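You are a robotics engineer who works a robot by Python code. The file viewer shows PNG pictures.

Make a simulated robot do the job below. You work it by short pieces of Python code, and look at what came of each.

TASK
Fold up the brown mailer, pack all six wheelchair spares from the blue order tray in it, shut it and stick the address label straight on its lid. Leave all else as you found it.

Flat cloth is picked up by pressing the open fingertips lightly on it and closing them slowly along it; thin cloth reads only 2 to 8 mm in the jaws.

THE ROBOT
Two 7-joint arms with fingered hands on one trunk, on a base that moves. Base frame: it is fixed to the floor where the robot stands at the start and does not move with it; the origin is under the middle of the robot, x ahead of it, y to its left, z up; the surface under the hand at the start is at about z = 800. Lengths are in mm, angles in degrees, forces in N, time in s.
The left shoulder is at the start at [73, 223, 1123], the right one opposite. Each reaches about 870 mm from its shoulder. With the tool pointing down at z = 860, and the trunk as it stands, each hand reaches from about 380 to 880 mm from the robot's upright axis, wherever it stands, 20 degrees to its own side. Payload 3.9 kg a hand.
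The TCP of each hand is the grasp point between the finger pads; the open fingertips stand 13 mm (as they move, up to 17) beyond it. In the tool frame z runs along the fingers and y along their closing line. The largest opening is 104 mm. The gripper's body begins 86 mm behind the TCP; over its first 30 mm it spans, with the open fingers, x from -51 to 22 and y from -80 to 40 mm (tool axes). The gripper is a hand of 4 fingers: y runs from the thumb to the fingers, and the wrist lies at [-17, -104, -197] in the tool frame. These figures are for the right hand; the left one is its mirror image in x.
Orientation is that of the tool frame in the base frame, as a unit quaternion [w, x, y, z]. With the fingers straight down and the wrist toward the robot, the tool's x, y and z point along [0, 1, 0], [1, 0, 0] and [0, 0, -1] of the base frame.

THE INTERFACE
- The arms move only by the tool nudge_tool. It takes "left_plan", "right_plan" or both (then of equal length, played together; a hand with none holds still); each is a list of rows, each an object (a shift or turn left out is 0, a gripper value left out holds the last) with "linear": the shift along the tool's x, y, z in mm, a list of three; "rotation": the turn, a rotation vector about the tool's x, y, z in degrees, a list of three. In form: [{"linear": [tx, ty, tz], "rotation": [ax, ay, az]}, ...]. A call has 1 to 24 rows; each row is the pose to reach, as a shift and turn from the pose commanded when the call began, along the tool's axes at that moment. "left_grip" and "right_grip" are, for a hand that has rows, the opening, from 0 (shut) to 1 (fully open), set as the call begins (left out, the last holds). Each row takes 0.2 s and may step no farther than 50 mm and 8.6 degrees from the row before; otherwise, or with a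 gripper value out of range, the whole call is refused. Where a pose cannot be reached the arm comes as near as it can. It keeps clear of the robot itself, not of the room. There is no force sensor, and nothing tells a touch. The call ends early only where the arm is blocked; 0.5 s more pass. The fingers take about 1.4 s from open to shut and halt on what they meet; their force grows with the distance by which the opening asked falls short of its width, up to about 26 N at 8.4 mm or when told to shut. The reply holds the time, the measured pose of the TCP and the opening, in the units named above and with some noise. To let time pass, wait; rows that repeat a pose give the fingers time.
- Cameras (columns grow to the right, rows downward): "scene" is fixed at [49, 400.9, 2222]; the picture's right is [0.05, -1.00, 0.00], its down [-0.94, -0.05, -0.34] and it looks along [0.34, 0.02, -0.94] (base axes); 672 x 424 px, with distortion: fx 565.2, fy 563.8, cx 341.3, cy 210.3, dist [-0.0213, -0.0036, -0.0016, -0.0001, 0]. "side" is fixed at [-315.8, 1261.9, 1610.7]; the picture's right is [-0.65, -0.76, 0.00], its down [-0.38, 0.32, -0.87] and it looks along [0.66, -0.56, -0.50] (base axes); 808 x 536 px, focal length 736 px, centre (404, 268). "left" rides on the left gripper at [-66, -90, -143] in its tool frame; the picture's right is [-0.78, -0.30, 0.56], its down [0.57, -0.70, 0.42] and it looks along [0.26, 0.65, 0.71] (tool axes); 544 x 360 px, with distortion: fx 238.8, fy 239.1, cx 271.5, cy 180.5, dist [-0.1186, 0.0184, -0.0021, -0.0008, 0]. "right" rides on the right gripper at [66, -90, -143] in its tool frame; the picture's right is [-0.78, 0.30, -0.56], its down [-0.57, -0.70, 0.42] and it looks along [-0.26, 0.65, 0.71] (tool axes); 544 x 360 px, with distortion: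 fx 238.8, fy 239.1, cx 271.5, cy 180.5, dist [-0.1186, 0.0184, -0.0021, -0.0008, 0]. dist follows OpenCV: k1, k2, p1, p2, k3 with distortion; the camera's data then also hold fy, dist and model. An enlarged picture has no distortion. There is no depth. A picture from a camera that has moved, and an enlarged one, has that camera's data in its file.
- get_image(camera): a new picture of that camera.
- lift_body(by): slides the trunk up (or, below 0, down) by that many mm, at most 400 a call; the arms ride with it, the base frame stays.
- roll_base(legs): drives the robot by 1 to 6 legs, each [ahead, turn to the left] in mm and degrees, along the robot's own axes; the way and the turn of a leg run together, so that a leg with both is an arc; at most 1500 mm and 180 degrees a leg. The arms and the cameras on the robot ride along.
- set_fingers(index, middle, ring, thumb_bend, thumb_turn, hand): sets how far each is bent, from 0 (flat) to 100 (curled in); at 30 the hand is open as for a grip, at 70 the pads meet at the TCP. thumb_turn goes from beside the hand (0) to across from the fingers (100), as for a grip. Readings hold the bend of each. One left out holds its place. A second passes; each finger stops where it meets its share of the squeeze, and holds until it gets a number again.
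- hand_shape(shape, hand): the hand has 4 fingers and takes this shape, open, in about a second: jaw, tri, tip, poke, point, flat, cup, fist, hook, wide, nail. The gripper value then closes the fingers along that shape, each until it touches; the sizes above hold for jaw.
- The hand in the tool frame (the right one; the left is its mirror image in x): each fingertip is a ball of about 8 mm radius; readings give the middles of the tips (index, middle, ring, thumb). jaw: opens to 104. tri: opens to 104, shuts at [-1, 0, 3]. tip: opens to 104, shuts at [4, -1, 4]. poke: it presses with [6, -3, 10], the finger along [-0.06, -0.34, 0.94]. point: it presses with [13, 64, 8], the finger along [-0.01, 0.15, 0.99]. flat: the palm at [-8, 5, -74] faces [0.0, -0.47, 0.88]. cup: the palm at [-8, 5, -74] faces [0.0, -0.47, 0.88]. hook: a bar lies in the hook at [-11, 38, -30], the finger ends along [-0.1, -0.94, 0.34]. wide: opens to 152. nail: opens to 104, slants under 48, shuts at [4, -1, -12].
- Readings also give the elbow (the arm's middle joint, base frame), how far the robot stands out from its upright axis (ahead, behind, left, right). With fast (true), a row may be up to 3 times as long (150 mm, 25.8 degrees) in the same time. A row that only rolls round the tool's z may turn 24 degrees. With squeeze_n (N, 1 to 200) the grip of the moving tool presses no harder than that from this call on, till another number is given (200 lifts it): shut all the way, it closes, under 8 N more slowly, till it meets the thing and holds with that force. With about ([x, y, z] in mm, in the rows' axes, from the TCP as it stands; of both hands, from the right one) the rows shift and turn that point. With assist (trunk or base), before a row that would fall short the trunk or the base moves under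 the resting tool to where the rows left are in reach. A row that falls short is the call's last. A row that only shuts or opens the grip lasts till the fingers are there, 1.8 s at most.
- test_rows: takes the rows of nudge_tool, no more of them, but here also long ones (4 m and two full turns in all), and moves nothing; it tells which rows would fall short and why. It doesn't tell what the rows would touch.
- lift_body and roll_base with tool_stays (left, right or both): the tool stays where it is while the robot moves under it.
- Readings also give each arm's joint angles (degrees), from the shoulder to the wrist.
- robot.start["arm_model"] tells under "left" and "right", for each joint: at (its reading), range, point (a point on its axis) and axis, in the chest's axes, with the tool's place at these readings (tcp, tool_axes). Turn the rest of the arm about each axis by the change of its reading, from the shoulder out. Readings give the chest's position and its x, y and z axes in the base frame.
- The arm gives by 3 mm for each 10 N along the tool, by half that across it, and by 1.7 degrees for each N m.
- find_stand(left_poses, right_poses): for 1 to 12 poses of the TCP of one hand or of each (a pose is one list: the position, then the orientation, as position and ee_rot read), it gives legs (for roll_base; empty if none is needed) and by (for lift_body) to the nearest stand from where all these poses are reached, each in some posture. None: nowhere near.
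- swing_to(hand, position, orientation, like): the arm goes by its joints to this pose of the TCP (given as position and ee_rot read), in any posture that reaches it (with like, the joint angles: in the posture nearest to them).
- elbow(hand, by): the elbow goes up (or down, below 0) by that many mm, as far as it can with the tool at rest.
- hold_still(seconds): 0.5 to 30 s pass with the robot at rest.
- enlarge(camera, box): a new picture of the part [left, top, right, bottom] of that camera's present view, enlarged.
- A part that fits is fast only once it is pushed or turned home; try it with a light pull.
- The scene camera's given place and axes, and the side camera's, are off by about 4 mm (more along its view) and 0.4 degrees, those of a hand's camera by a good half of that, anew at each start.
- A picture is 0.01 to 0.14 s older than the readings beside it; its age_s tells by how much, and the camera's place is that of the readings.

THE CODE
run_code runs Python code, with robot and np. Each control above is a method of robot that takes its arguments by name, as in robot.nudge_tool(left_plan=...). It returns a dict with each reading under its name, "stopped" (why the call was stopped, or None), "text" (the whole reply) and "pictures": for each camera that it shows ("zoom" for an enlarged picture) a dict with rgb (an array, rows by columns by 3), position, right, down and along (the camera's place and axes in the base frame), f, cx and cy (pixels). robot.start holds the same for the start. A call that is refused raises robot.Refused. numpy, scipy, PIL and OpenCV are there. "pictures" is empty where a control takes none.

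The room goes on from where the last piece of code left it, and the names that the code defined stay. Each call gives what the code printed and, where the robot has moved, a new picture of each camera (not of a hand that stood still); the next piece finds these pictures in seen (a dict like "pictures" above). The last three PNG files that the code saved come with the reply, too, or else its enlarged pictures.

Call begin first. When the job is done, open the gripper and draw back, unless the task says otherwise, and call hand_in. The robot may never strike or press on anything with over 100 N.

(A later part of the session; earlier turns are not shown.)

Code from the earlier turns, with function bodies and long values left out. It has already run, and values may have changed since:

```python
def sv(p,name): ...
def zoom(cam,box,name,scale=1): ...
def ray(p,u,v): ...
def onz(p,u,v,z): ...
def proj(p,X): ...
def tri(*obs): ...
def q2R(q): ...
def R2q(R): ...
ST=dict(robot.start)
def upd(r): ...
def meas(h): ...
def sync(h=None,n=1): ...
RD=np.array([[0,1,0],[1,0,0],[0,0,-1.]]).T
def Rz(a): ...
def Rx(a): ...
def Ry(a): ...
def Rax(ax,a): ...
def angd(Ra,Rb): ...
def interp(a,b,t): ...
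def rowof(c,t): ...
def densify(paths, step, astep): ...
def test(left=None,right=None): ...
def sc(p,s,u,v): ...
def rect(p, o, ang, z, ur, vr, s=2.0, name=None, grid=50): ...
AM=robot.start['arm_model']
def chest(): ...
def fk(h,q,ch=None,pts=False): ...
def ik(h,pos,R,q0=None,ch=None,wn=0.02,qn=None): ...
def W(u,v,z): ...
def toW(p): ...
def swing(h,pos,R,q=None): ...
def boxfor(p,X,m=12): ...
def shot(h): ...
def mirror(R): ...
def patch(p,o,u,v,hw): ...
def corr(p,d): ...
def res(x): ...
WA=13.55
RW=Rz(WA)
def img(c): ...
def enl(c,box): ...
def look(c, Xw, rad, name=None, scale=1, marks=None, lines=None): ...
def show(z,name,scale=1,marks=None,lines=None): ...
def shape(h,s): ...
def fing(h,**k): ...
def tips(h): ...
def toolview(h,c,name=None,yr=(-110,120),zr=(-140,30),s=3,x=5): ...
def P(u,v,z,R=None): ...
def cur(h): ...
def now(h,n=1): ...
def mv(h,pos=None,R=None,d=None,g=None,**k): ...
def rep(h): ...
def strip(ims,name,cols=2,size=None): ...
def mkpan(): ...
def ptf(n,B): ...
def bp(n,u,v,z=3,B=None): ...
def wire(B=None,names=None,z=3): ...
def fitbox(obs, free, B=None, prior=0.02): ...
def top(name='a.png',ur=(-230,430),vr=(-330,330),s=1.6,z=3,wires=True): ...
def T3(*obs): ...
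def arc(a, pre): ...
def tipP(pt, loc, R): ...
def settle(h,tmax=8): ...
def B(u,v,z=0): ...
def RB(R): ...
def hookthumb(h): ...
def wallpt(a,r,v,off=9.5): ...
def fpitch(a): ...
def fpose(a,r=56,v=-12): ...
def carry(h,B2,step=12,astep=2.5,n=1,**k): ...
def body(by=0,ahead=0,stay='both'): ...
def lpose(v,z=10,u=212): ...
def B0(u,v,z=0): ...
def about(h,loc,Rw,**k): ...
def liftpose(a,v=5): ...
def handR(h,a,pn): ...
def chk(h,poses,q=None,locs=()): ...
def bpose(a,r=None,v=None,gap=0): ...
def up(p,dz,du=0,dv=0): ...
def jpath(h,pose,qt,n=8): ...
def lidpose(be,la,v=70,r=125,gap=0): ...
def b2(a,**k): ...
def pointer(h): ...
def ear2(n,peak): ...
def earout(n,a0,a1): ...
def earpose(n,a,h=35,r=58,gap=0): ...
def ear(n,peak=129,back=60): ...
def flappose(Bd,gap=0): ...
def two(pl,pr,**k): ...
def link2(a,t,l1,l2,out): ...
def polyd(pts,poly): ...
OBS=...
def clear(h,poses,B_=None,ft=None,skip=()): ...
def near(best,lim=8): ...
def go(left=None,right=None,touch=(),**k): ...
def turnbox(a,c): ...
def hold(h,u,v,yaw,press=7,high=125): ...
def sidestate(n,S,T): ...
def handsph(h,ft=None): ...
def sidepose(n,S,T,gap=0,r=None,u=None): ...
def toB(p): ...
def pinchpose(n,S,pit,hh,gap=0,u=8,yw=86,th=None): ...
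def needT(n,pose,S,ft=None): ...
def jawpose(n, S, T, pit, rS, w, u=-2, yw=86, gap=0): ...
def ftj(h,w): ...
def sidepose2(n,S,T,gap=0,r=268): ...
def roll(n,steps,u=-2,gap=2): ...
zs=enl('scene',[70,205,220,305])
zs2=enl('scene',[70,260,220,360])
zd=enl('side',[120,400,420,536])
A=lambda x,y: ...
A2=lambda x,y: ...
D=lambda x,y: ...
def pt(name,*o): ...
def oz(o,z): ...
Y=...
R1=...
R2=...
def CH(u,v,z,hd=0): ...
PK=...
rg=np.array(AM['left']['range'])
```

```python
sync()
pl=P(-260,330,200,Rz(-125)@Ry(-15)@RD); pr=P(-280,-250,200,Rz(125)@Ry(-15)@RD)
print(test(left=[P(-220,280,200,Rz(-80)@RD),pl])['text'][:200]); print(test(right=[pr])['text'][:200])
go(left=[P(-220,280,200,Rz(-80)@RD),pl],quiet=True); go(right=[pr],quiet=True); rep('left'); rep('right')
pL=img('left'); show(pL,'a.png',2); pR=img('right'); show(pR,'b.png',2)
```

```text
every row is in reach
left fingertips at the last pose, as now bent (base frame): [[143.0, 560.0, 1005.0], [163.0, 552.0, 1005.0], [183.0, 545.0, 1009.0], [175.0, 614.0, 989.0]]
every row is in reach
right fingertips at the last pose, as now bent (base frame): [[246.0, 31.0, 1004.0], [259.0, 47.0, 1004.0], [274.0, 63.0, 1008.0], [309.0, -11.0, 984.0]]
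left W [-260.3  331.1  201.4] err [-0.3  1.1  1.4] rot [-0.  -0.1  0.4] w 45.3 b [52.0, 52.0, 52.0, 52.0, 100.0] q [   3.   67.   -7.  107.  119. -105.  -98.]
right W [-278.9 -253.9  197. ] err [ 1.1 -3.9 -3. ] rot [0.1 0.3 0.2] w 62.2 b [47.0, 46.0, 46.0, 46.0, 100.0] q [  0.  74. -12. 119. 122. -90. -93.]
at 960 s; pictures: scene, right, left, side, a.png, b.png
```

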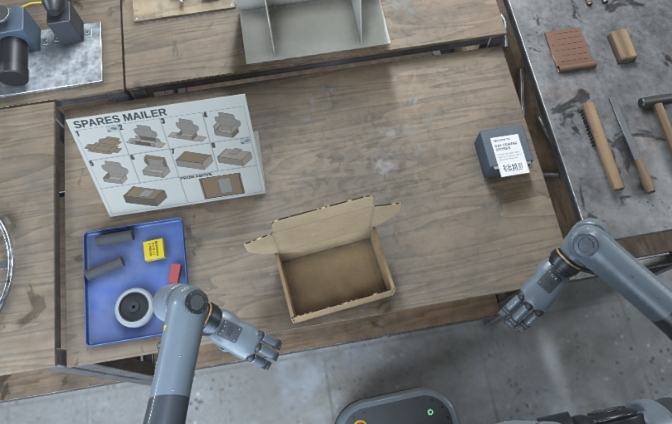

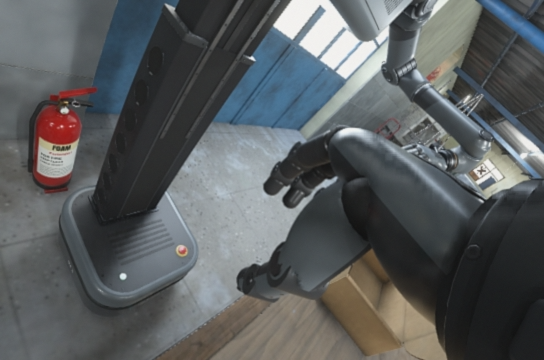

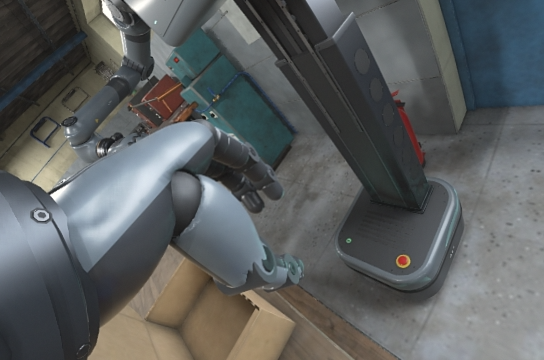

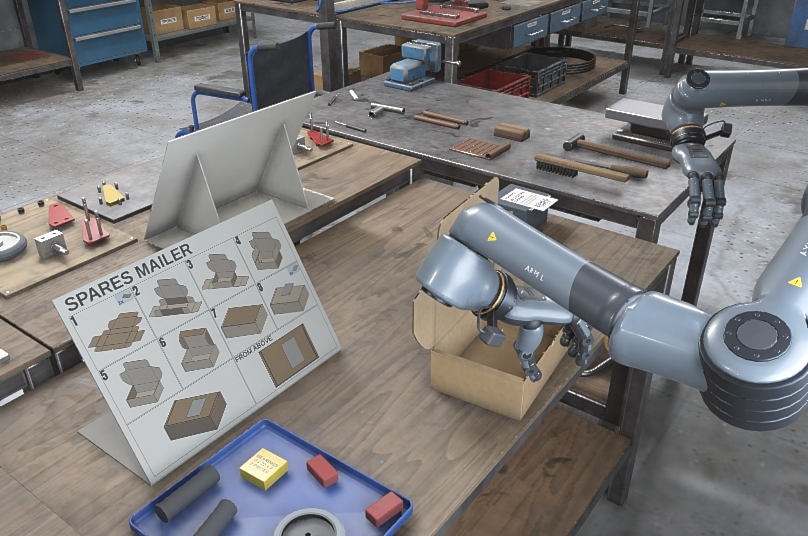

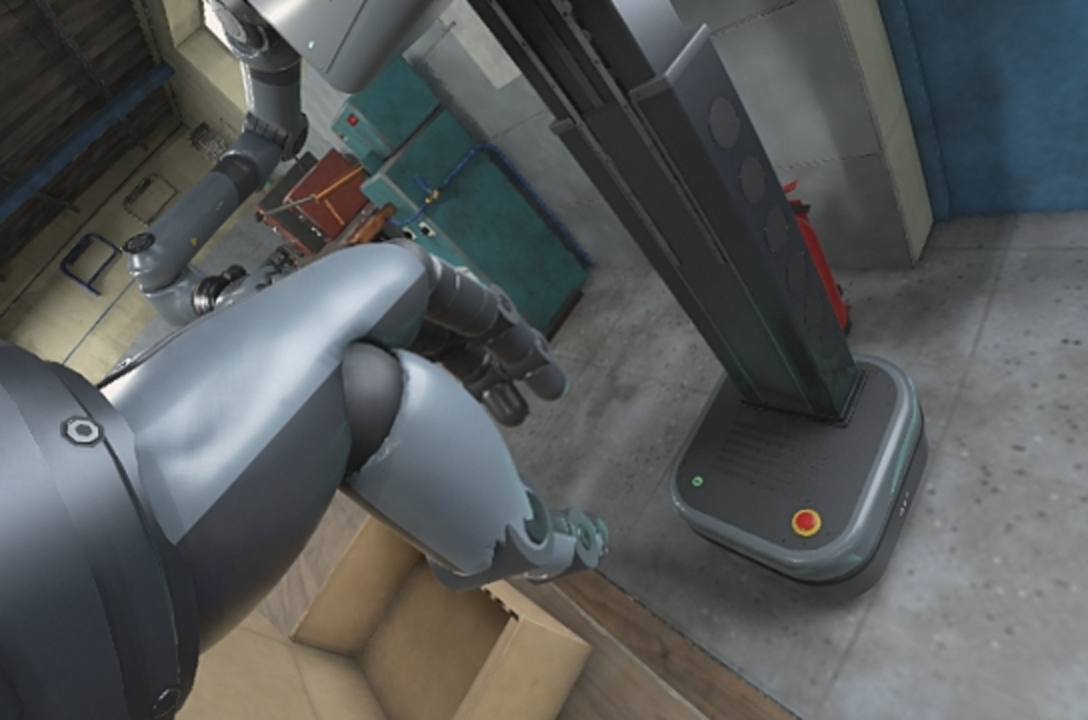

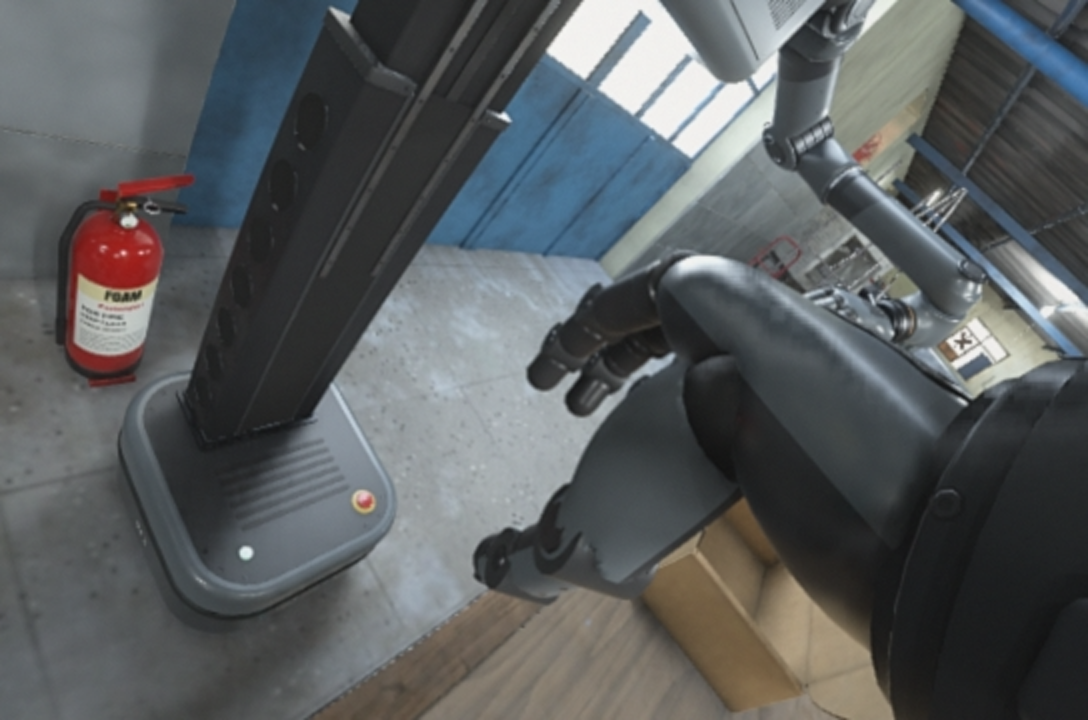

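```python
def fl(p,x,y,z=0): return toW(onz(*sc(p,2,x,y),z)).round()
print('ext front',fl(pR,112,386),fl(pR,88,384),fl(pR,136,380), 'L',fl(pL,850,328))
print('wall',fl(pR,20,280),fl(pR,165,272),fl(pL,915,267),fl(pL,600,268),'door',fl(pL,940,222),fl(pL,1080,212))
print('base',T3((pL,2,806,520),(pR,2,365,499)),T3((pL,2,697,481),(pR,2,246,552)))
for x,y in [(120,440),(160,380),(395,490),(385,530),(260,605),(200,595)]: print(fl(pR,x,y,130))
print('shelf',fl(pR,490,590,200),fl(pR,320,712,200),T3((pL,2,600,572),(pR,2,400,655)))
```

```text
ext front [-981. -157. -800.] [-995. -200. -800.] [-987. -107. -800.] L [-1082.   -86.  -800.]
wall [-1301.  -271.  -800.] [-1319.    44.  -800.] [-1311.    18.  -800.] [-1323. -1329.  -800.] door [-1488.    42.  -800.] [-1499.   355.  -800.]
base (array([-468. ,  120.4, -541.8]), [0.1, 0.1]) (array([-462.1, -116.4, -544.6]), [1.0, 1.0])
[-777. -201. -670.]
[-894.  -98. -670.]
[-490.  279. -670.]
[-415.  204. -670.]
[-392.  -93. -670.]
[-453. -174. -670.]
shelf [-177.  312. -600.] [-185. -108. -600.] (array([-205.1,  -62.9, -356.3]), [0.3, 0.3])
at 960 s; pictures: none, as the robot has not moved
```

```python
go(left=[P(-220,280,200,Rz(-80)@RD),P(-150,330,210,Rz(-20)@RD)],quiet=True); go(right=[P(-220,-230,200,Rz(80)@RD),P(-150,-280,210,Rz(20)@RD)],quiet=True); rep('left'); rep('right')
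print(ST['stands out'],toW(ST['left_elbow']),toW(ST['right_elbow']))
body(by=150,stay=None)
def goto(u,v,hd=0,back=False):
    x,y,a=ST['robot x, y, heading']; c=toW(np.array([x,y,800.])); a-=WA
    d=np.array([u,v])-c[:2]; L=np.linalg.norm(d); th=np.degrees(np.arctan2(d[1],d[0]))
    if back: th=(th+360)%360-180; L=-L
    r=upd(robot.roll_base(legs=[[0,float(th-a)],[float(L),0],[0,float(hd-th)]])); print(r['stopped'])
    upd(robot.hold_still(seconds=.5)); sync(); print('chest',toW(chest()[0]),ST['robot x, y, heading'][2]-WA)
goto(-570,200)
rep('left'); rep('right')
```

```text
left W [-149.4  329.2  211.2] err [ 0.6 -0.8  1.2] rot [-0.1 -0.1  0.3] w 45.3 b [52.0, 52.0, 52.0, 52.0, 100.0] q [-16.  68.  -3. 131.  53. -54.  16.]
right W [-149.6 -283.1  207.6] err [ 0.4 -3.1 -2.4] rot [ 0.3  0.  -0. ] w 62.2 b [47.0, 46.0, 46.0, 46.0, 100.0] q [-16.  76. -10. 135.  45. -49.  31.]
[538.0, 240.0, 570.0, 580.0] [-578.7  492.2  410. ] [-550.3 -502.1  445.8]
None
chest [-608.6   -0.4  667.3] [array([  1.5,  -0.8, 149.9]), array([  0.1,  -0.8, 146.7])]
None
chest [-572.2  199.1  668.4] -0.75
left W [-101.1  510.9  361. ] err [0. 0. 0.] rot [0. 0. 0.] w 45.3 b [52.0, 52.0, 52.0, 52.0, 100.0] q [-16.  69.  -3. 131.  53. -54.  17.]
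right W [-123.5  -99.3  356.3] err [0. 0. 0.] rot [0. 0. 0.] w 62.2 b [47.0, 46.0, 46.0, 46.0, 100.0] q [-16.  77.  -9. 136.  45. -48.  32.]
at 979 s; pictures: scene, right, left, side
```

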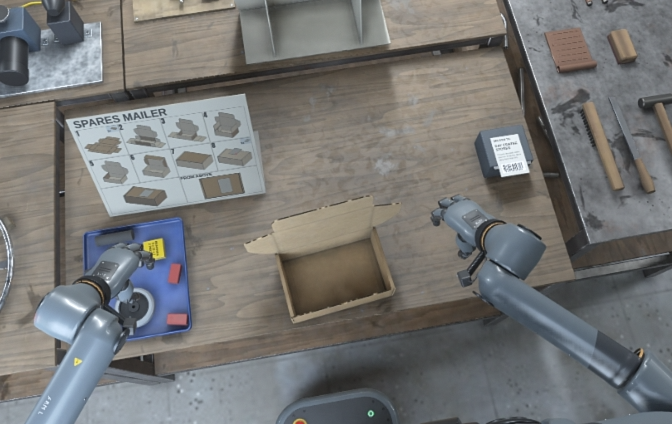

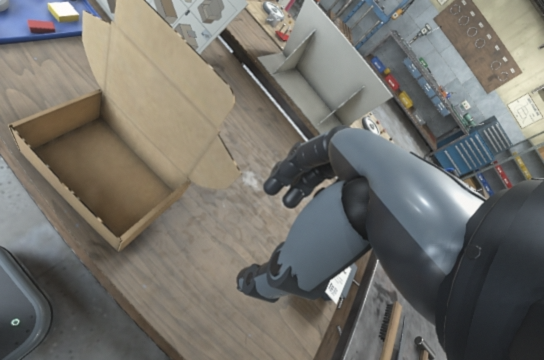

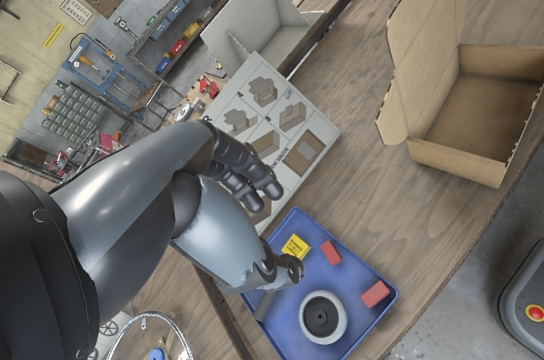

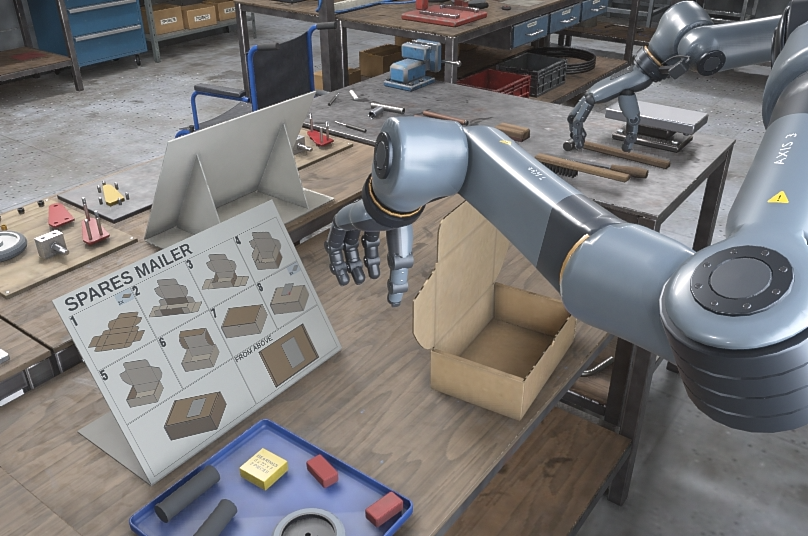

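```python
body(by=-180,stay=None)
mv('right',(-90,-140,190),Rz(45)@RD)
shape('left','wide'); 
mv('left',(-66,636,130),Rz(-75)@RD,g=0.85); settle('left',3); rep('left'); print(ST['left_fingertips'])
def circ(c,r,z,n=24): return [np.array([c[0]+r*np.cos(a),c[1]+r*np.sin(a),z]) for a in np.linspace(0,2*np.pi,n+1)]
IT=[Y+Y[:1],R1+R1[:1],R2+R2[:1],circ((-66.3,636.5),50.5,18),circ((-66,636.6),12.5,27)]
p=img('left'); show(p,'a.png',2,lines=IT+wire(names=['F','SL','SR','lid']))
p=img('right'); show(p,'b.png',2,lines=IT+wire(names=['F','SL','SR','lid']))
```

```text
None
chest [-572.5  198.9  489. ] [array([   0.2,    0.7, -179.5]), array([   0.7,    0.3, -178.6])]
left W [-66.3 636.9 127.8] err [-0.3  0.9 -2.2] rot [-0.   0.1 -0.2] w 130.1 b [23.0, 23.0, 22.0, 1.0, 97.0] q [ 13.  66. -11.  83. 102. -79. -76.]
[[-14.2, 71.9, -4.9], [11.0, 72.4, -4.0], [36.5, 72.5, -8.4], [-0.5, -73.0, -5.7]]
at 988 s; pictures: scene, right, left, side, a.png, b.png
```

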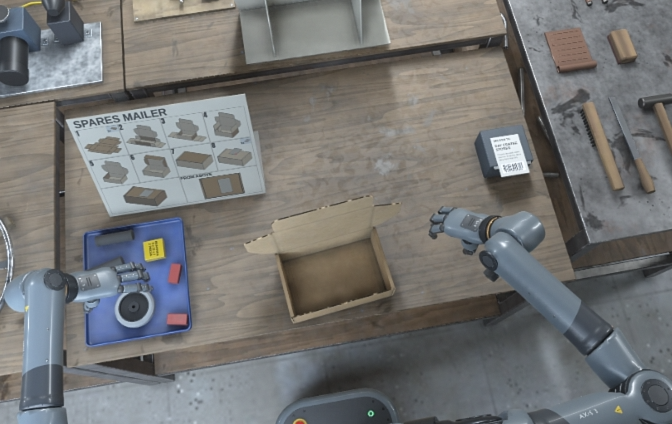

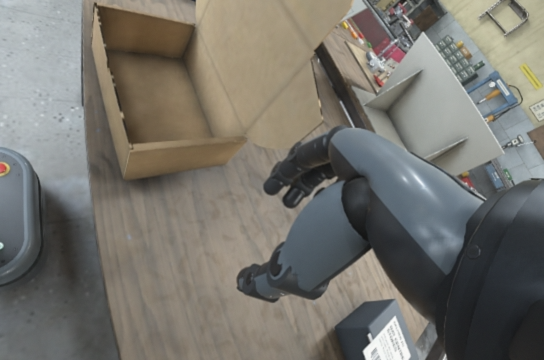

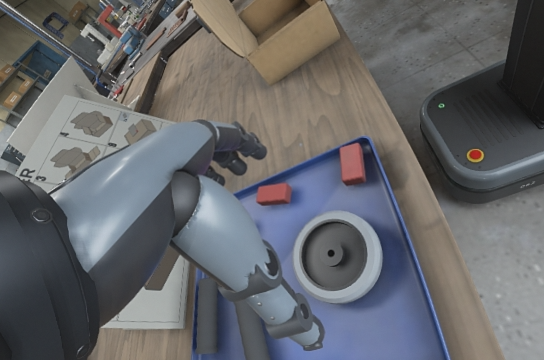

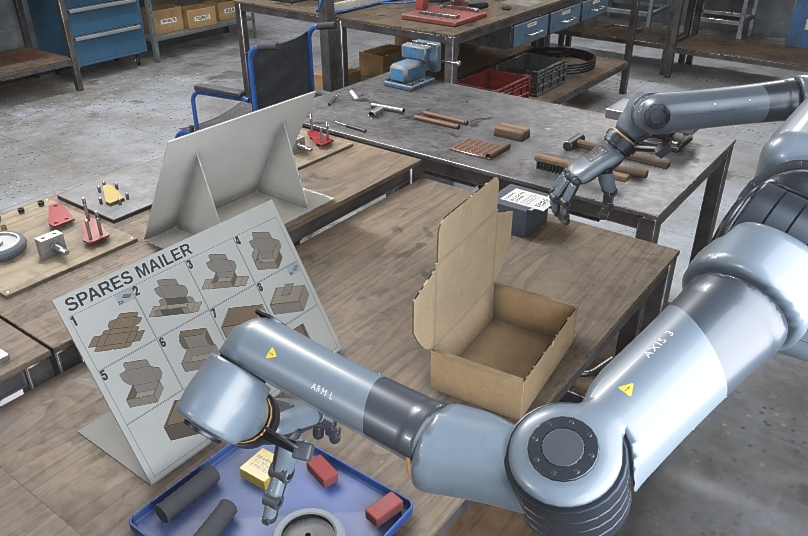

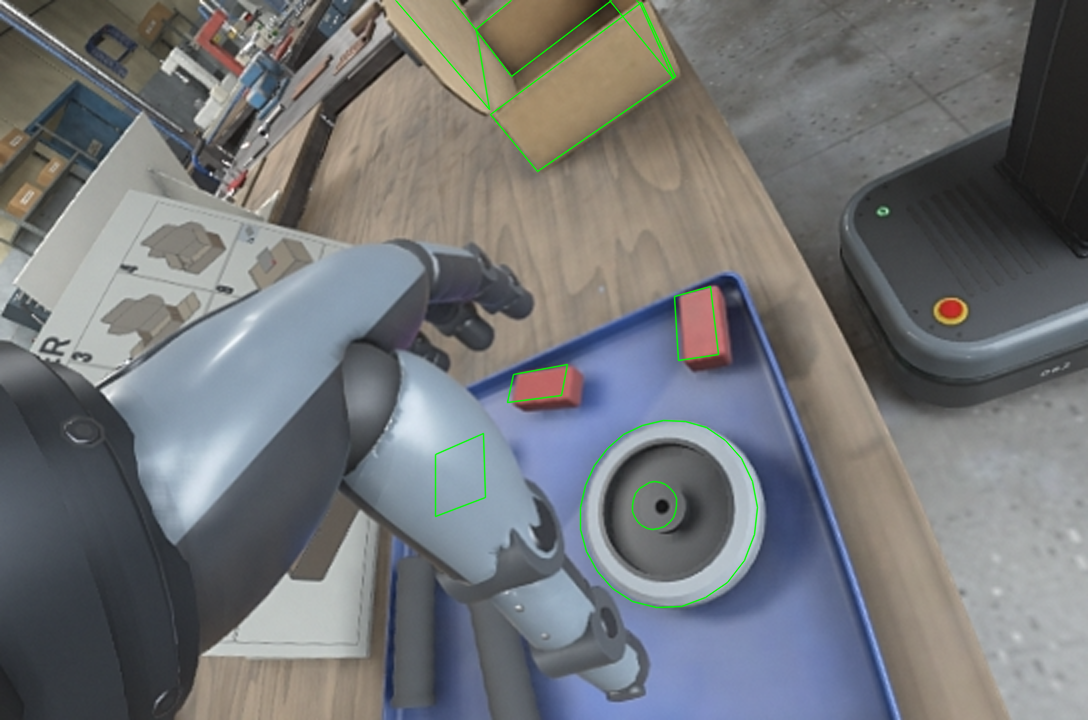

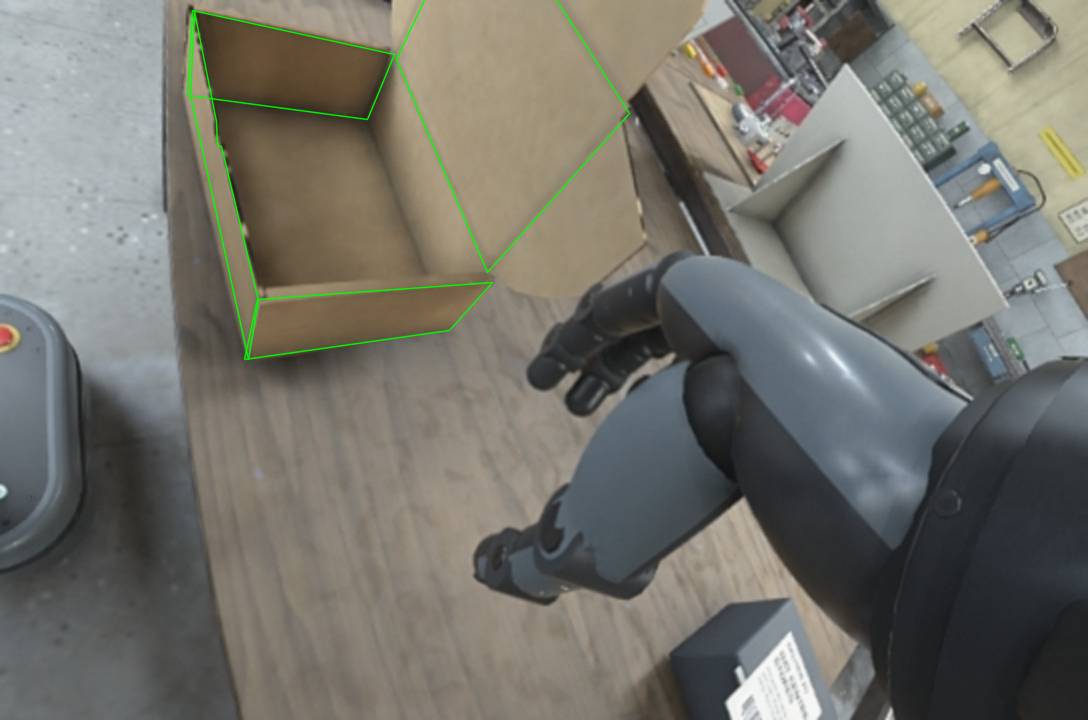

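```python
OBS.pop('tray',None)
Rw=Rz(-75)@RD; c=np.array([-69,636.8,0])-Rw@np.array([5,0,0])
mv('left',c+[0,0,50],Rw,g=0.8); mv('left',c+[0,0,14],step=10); rep('left'); print(tips('left').round(1))
mv('left',g=0.4,squeeze_n=18); settle('left',2); rep('left'); print(ST['left_fingertips'])
mv('left',d=(0,0,25),step=6); rep('left')
zd2=look('side',(-66,636,40),110,'a.png',1.3); p=img('left'); show(p,'b.png',2)
```

```text
left W [-76.  635.6  12.1] err [-2.2  0.1 -1.9] rot [-0.1  0.1 -0.2] w 122.5 b [26.0, 25.0, 24.0, 0.0, 97.0] q [ 15.  55. -17.  68.  96. -74. -88.]
[[-71.  567.2  16. ]
 [-48.  572.7  12.8]
 [-24.4 578.7  17.2]
 [-93.  702.1  16.5]]
left W [-74.5 634.6  17. ] err [-0.7 -0.9  3. ] rot [-0.3 -0.3 -0.1] w 95.3 b [39.0, 37.0, 42.0, 35.0, 98.0] q [ 14.  55. -16.  69.  96. -74. -88.]
[[-11.0, 47.9, 5.0], [10.8, 50.9, 2.6], [33.2, 44.1, -0.2], [-0.2, -58.9, 1.9]]
left W [-75.7 636.7  38.9] err [-1.9  1.2 -0.1] rot [ 0.1  0.1 -0.2] w 95.3 b [39.0, 37.0, 42.0, 35.0, 98.0] q [ 13.  57. -15.  73.  97. -75. -85.]
at 994 s; pictures: scene, left, side, a.png, b.png
```

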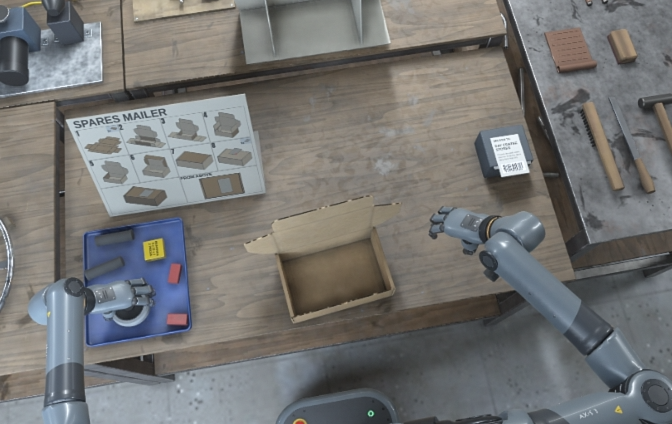

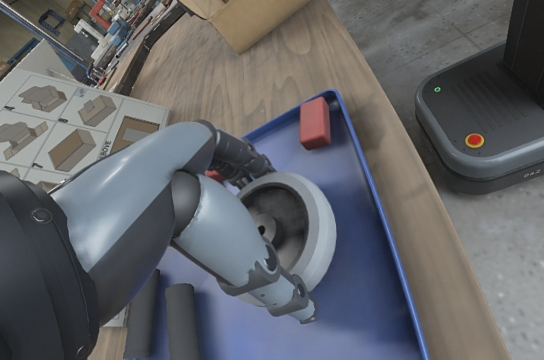

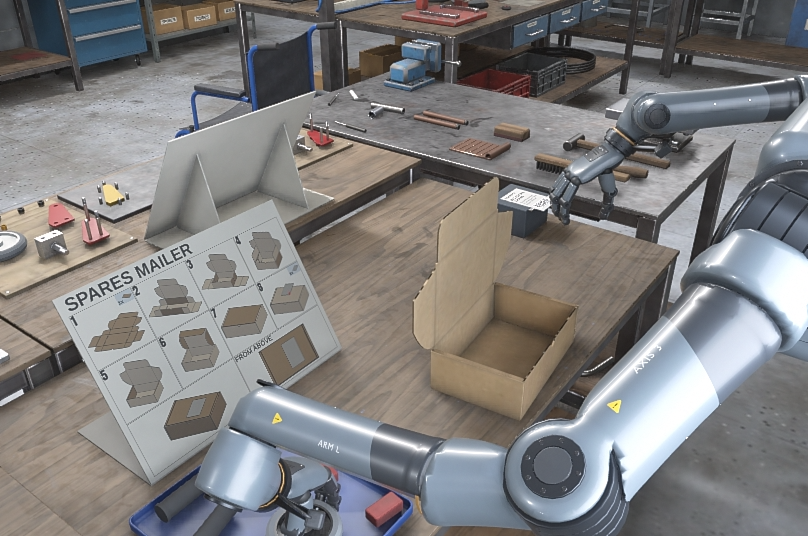

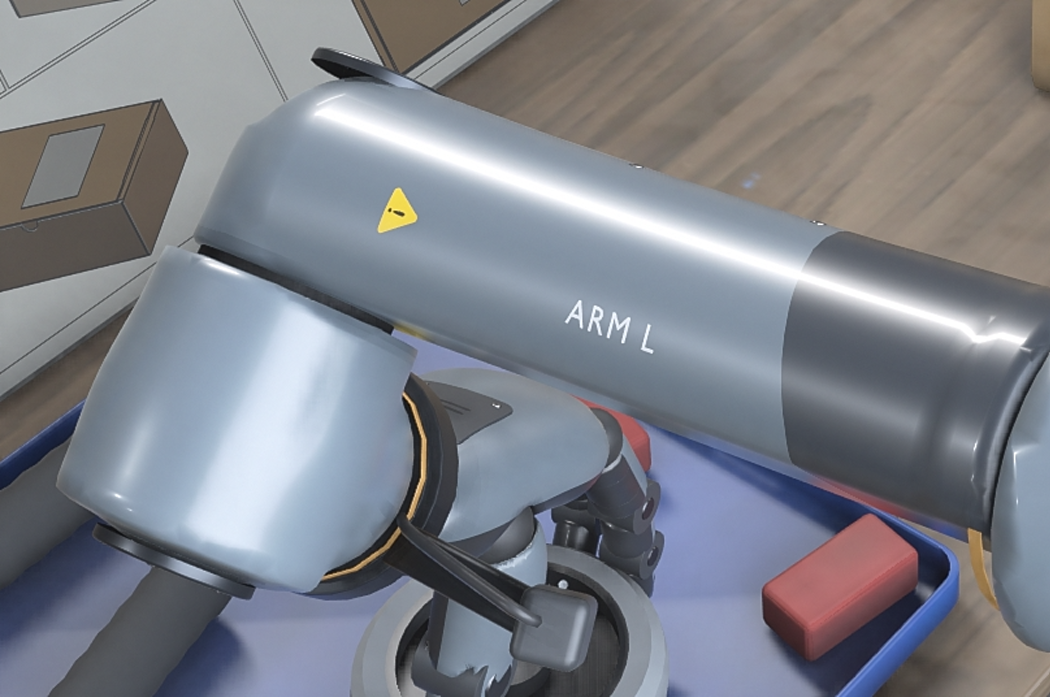

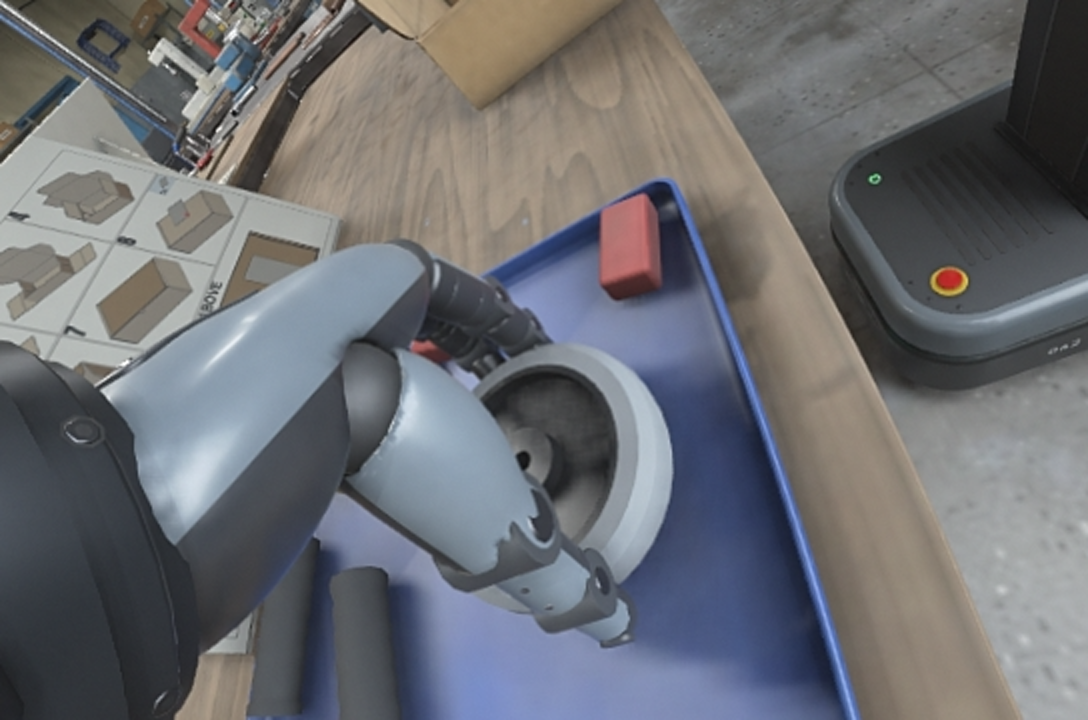

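```python
Rb=RB(Rz(-86)@RD)
tgt=B(0,-24,17.5)
ft=np.array(ST['left_fingertips']); fo=np.array([[-14,67,-2],[11,67,0],[36,67,-4],[0,-68,-2]])
print({k:v[:2] for k,v in clear('left',[P(*tgt,Rb)],ft=fo).items() if v[0]<25})
go(left=[P(-80,636,125,Rw),P(-125,400,130,Rz(-80)@RD),P(*B(-20,-10,130),Rb),P(*B(0,-24,115),Rb)],quiet=True,step=28); rep('left')
mv('left',B(0,-24,40),step=20)
z1=look('scene',B(0,0,30),150,'a.png',1.5); p=img('left'); show(p,'b.png',2)
```

```text
{'base': (6.5, 'middletip'), 'lid': (17.8, 'wrist'), 'T': (21.9, 'wrist'), 'eFR': (22.7, 'indextip'), 'eBR': (22.6, 'middle'), 'tR': (23.0, 'middle'), 'IR': (18.1, 'middle'), 'table': (9.5, 'middletip')}
left W [-82.3 109.2 114.4] err [-0.1  1.7 -0.6] rot [ 0.1  0.1 -0.2] w 95.6 b [39.0, 38.0, 43.0, 36.0, 98.0] q [ 37.  24. -53. 100.  55. -65. -18.]
at 1002 s; pictures: scene, left, side, a.png, b.png
```

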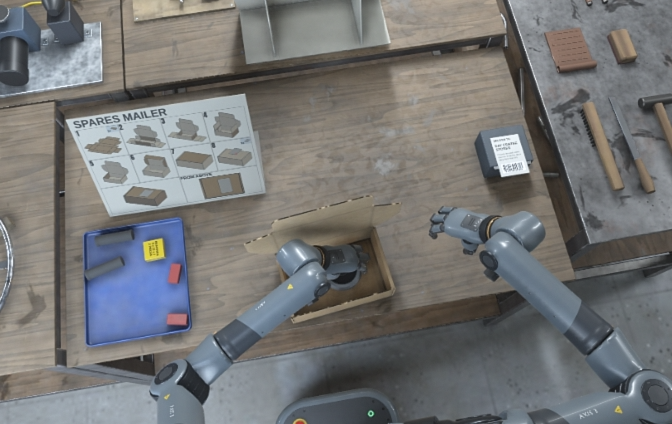

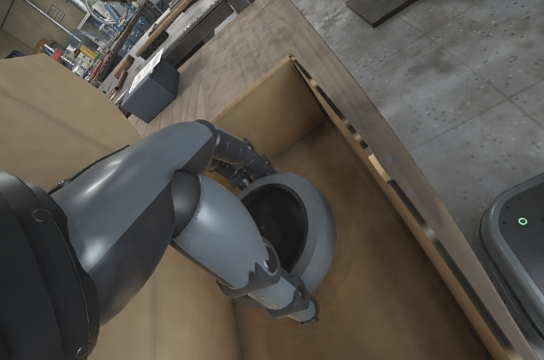

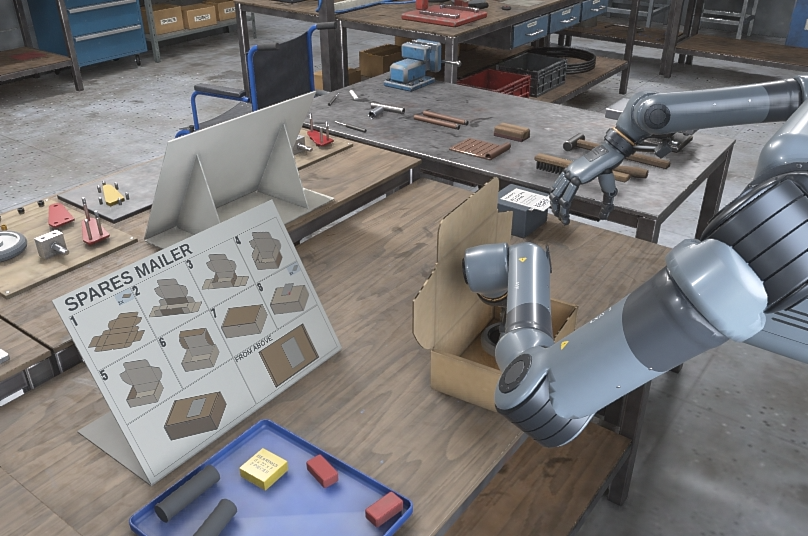

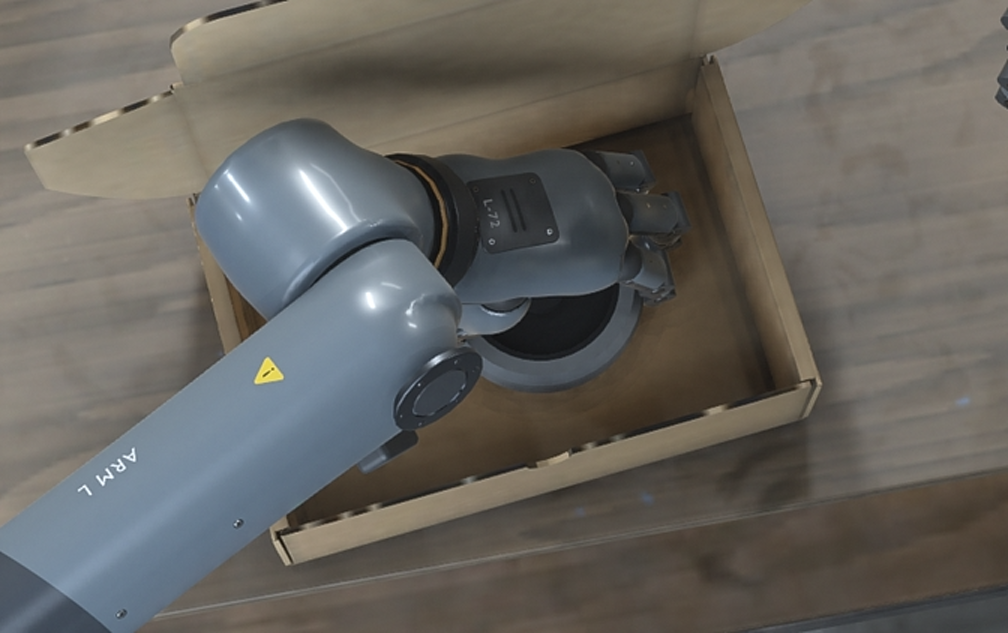

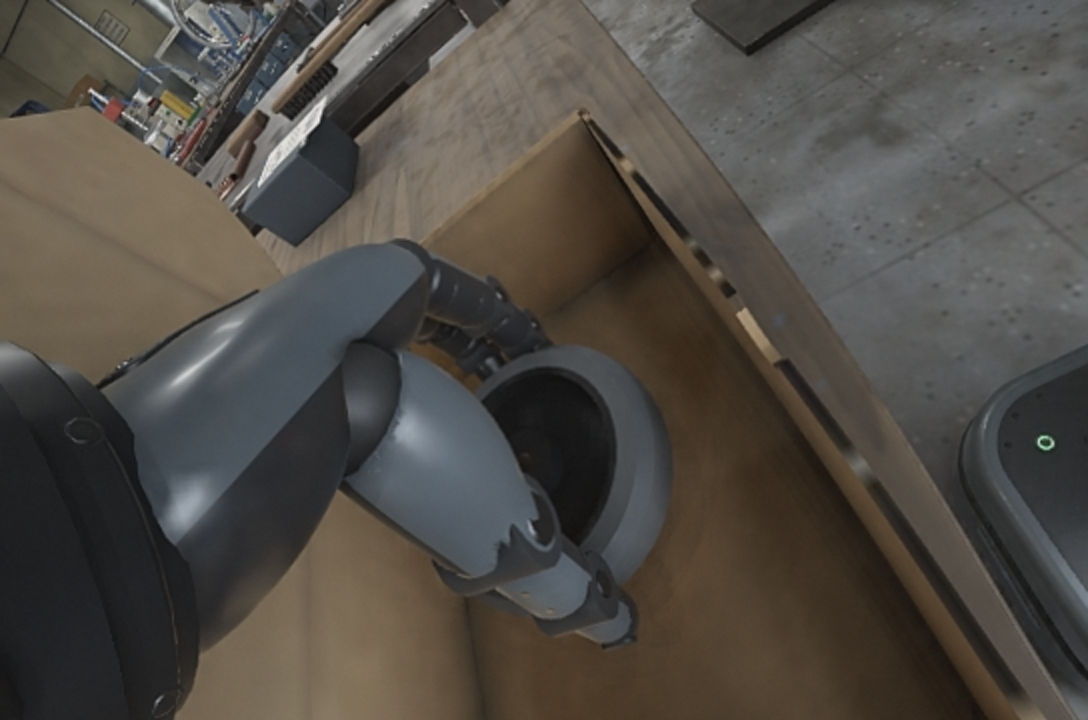

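```python
mv('left',B(7,-34,28),step=10); mv('left',B(7,-34,17),step=4); rep('left')
mv('left',g=0.76,squeeze_n=200); settle('left',2); print(ST['left_fingertips'])
mv('left',B(4,-32,50),step=10); mv('left',B(-10,-15,135)); mv('left',B(-90,120,170)); shape('left','jaw'); mv('left',g=0.0); 
z1=look('scene',B(0,0,30),150,'a.png',1.5,lines=wire(names=['F','SL','SR'])); p=img('right'); show(p,'b.png',2)
```

```text
left W [-75.   97.2  16.1] err [-0.5 -0.9 -0.9] rot [-0.  -0.2 -0.1] w 95.6 b [39.0, 38.0, 43.0, 35.0, 98.0] q [ 35.  18. -58.  84.  54. -53. -26.]
[[-13.4, 64.4, -0.2], [11.2, 65.5, 1.2], [34.3, 65.2, -1.0], [-0.4, -67.2, -2.0]]
at 1015 s; pictures: scene, left, side, a.png, b.png
```

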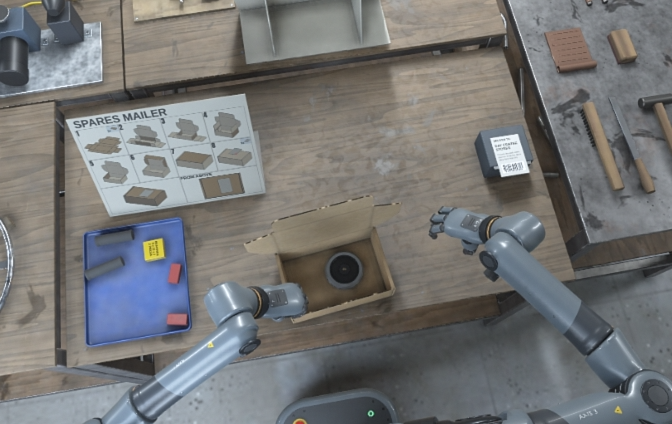

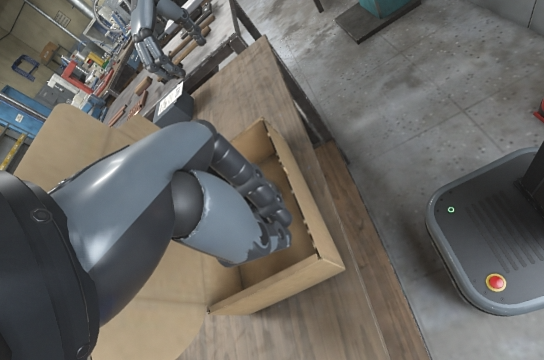

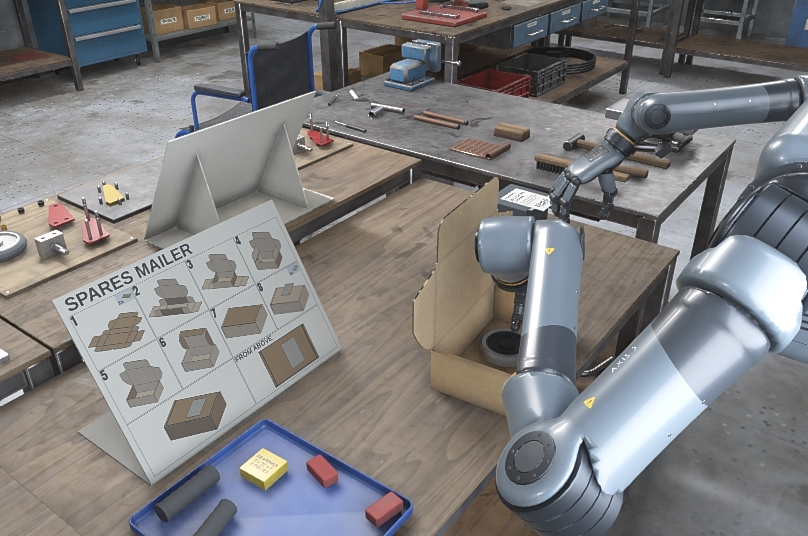

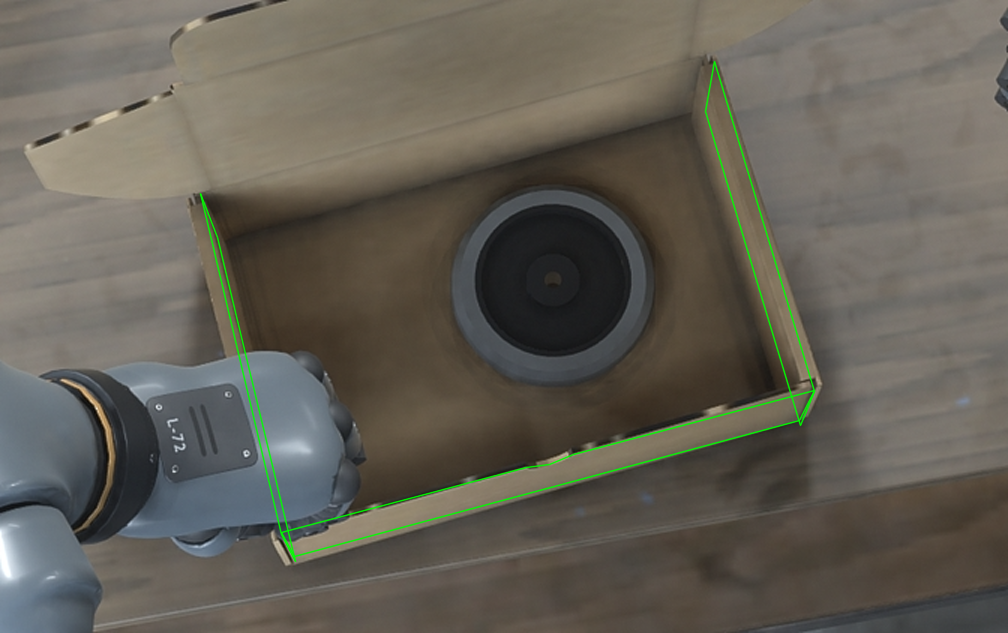

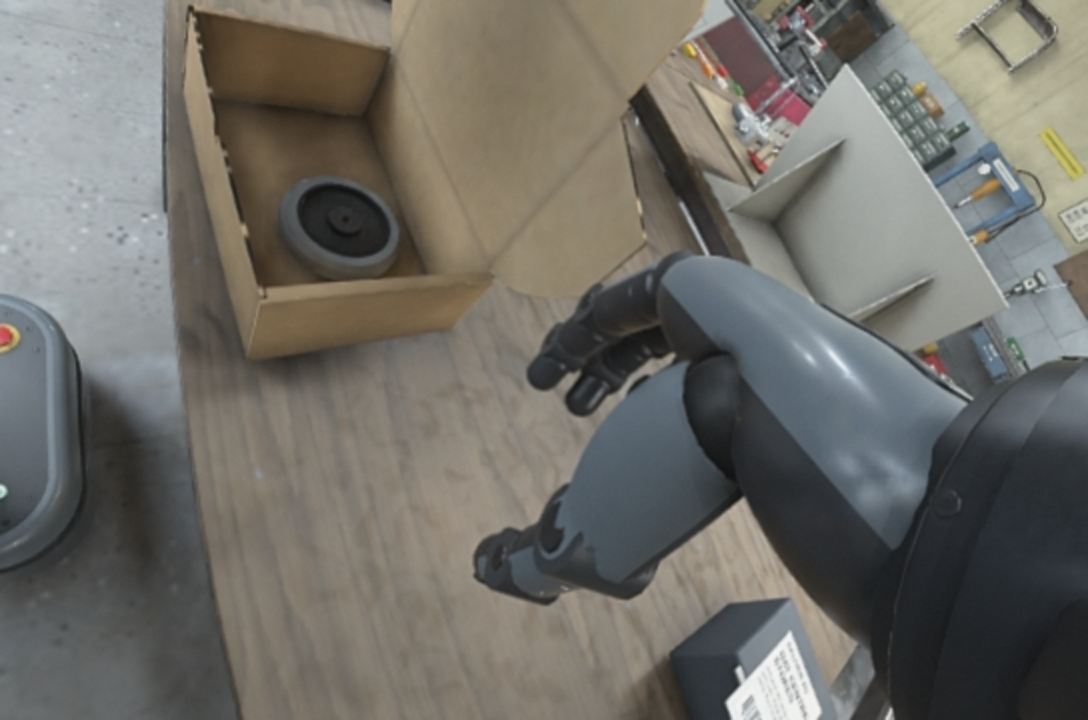

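```python
wc=toB(toW(onz(*sc(z1,1.5,553,280),827))); print(wc)
goal=np.array([25,-49.]); d=goal-wc[:2]; L=np.linalg.norm(d); d/=L; yw=np.degrees(np.arctan2(d[1],d[0])); print(L,yw)
mv('left',g=0.3); settle('left',2); ft=np.array(ST['left_fingertips']); print(ft)
Rp=RB(Rz(yw)@RD); loc=[0,ft[:2,1].mean(),4]
def pp(s,z): return tipP(B(*(wc[:2]-d*(57.5-s)),z),loc,Rp)
print({k:v[:2] for k,v in clear('left',[pp(-10,16),pp(L,16)]).items() if v[0]<25})
go(left=[pp(-10,130),pp(-10,16)],quiet=True,step=25); go(left=[pp(L,16)],step=6,quiet=True); rep('left')
go(left=[pp(L-10,18),pp(L-20,135)],quiet=True,step=25); mv('left',(-110,420,150),Rz(-10)@RD)
z1=look('scene',B(0,0,30),150,'a.png',1.5,lines=wire(names=['F','SL','SR'])); p=img('left'); show(p,'b.png',2,lines=IT)
```

```text
[ 11.9 -27.   27. ]
25.597246193492484 -59.17475824789011
[[ -8.7  23.2   3.7]
 [ 11.1  23.1   4. ]
 [ 32.2  22.7   1.2]
 [  0.3 -23.8   3.4]]
{'base': (5.0, 'middletip'), 'F': (13.8, 'thumb'), 'table': (8.0, 'middletip')}
left W [-102.9  150.1   19.8] err [-1.1 -0.4 -0.2] rot [ 0.   0.  -0.1] w 31.5 b [58.0, 58.0, 58.0, 57.0, 100.0] q [ 19.  24. -56. 101.  25. -54.   8.]
at 1024 s; pictures: scene, left, side, a.png, b.png
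```

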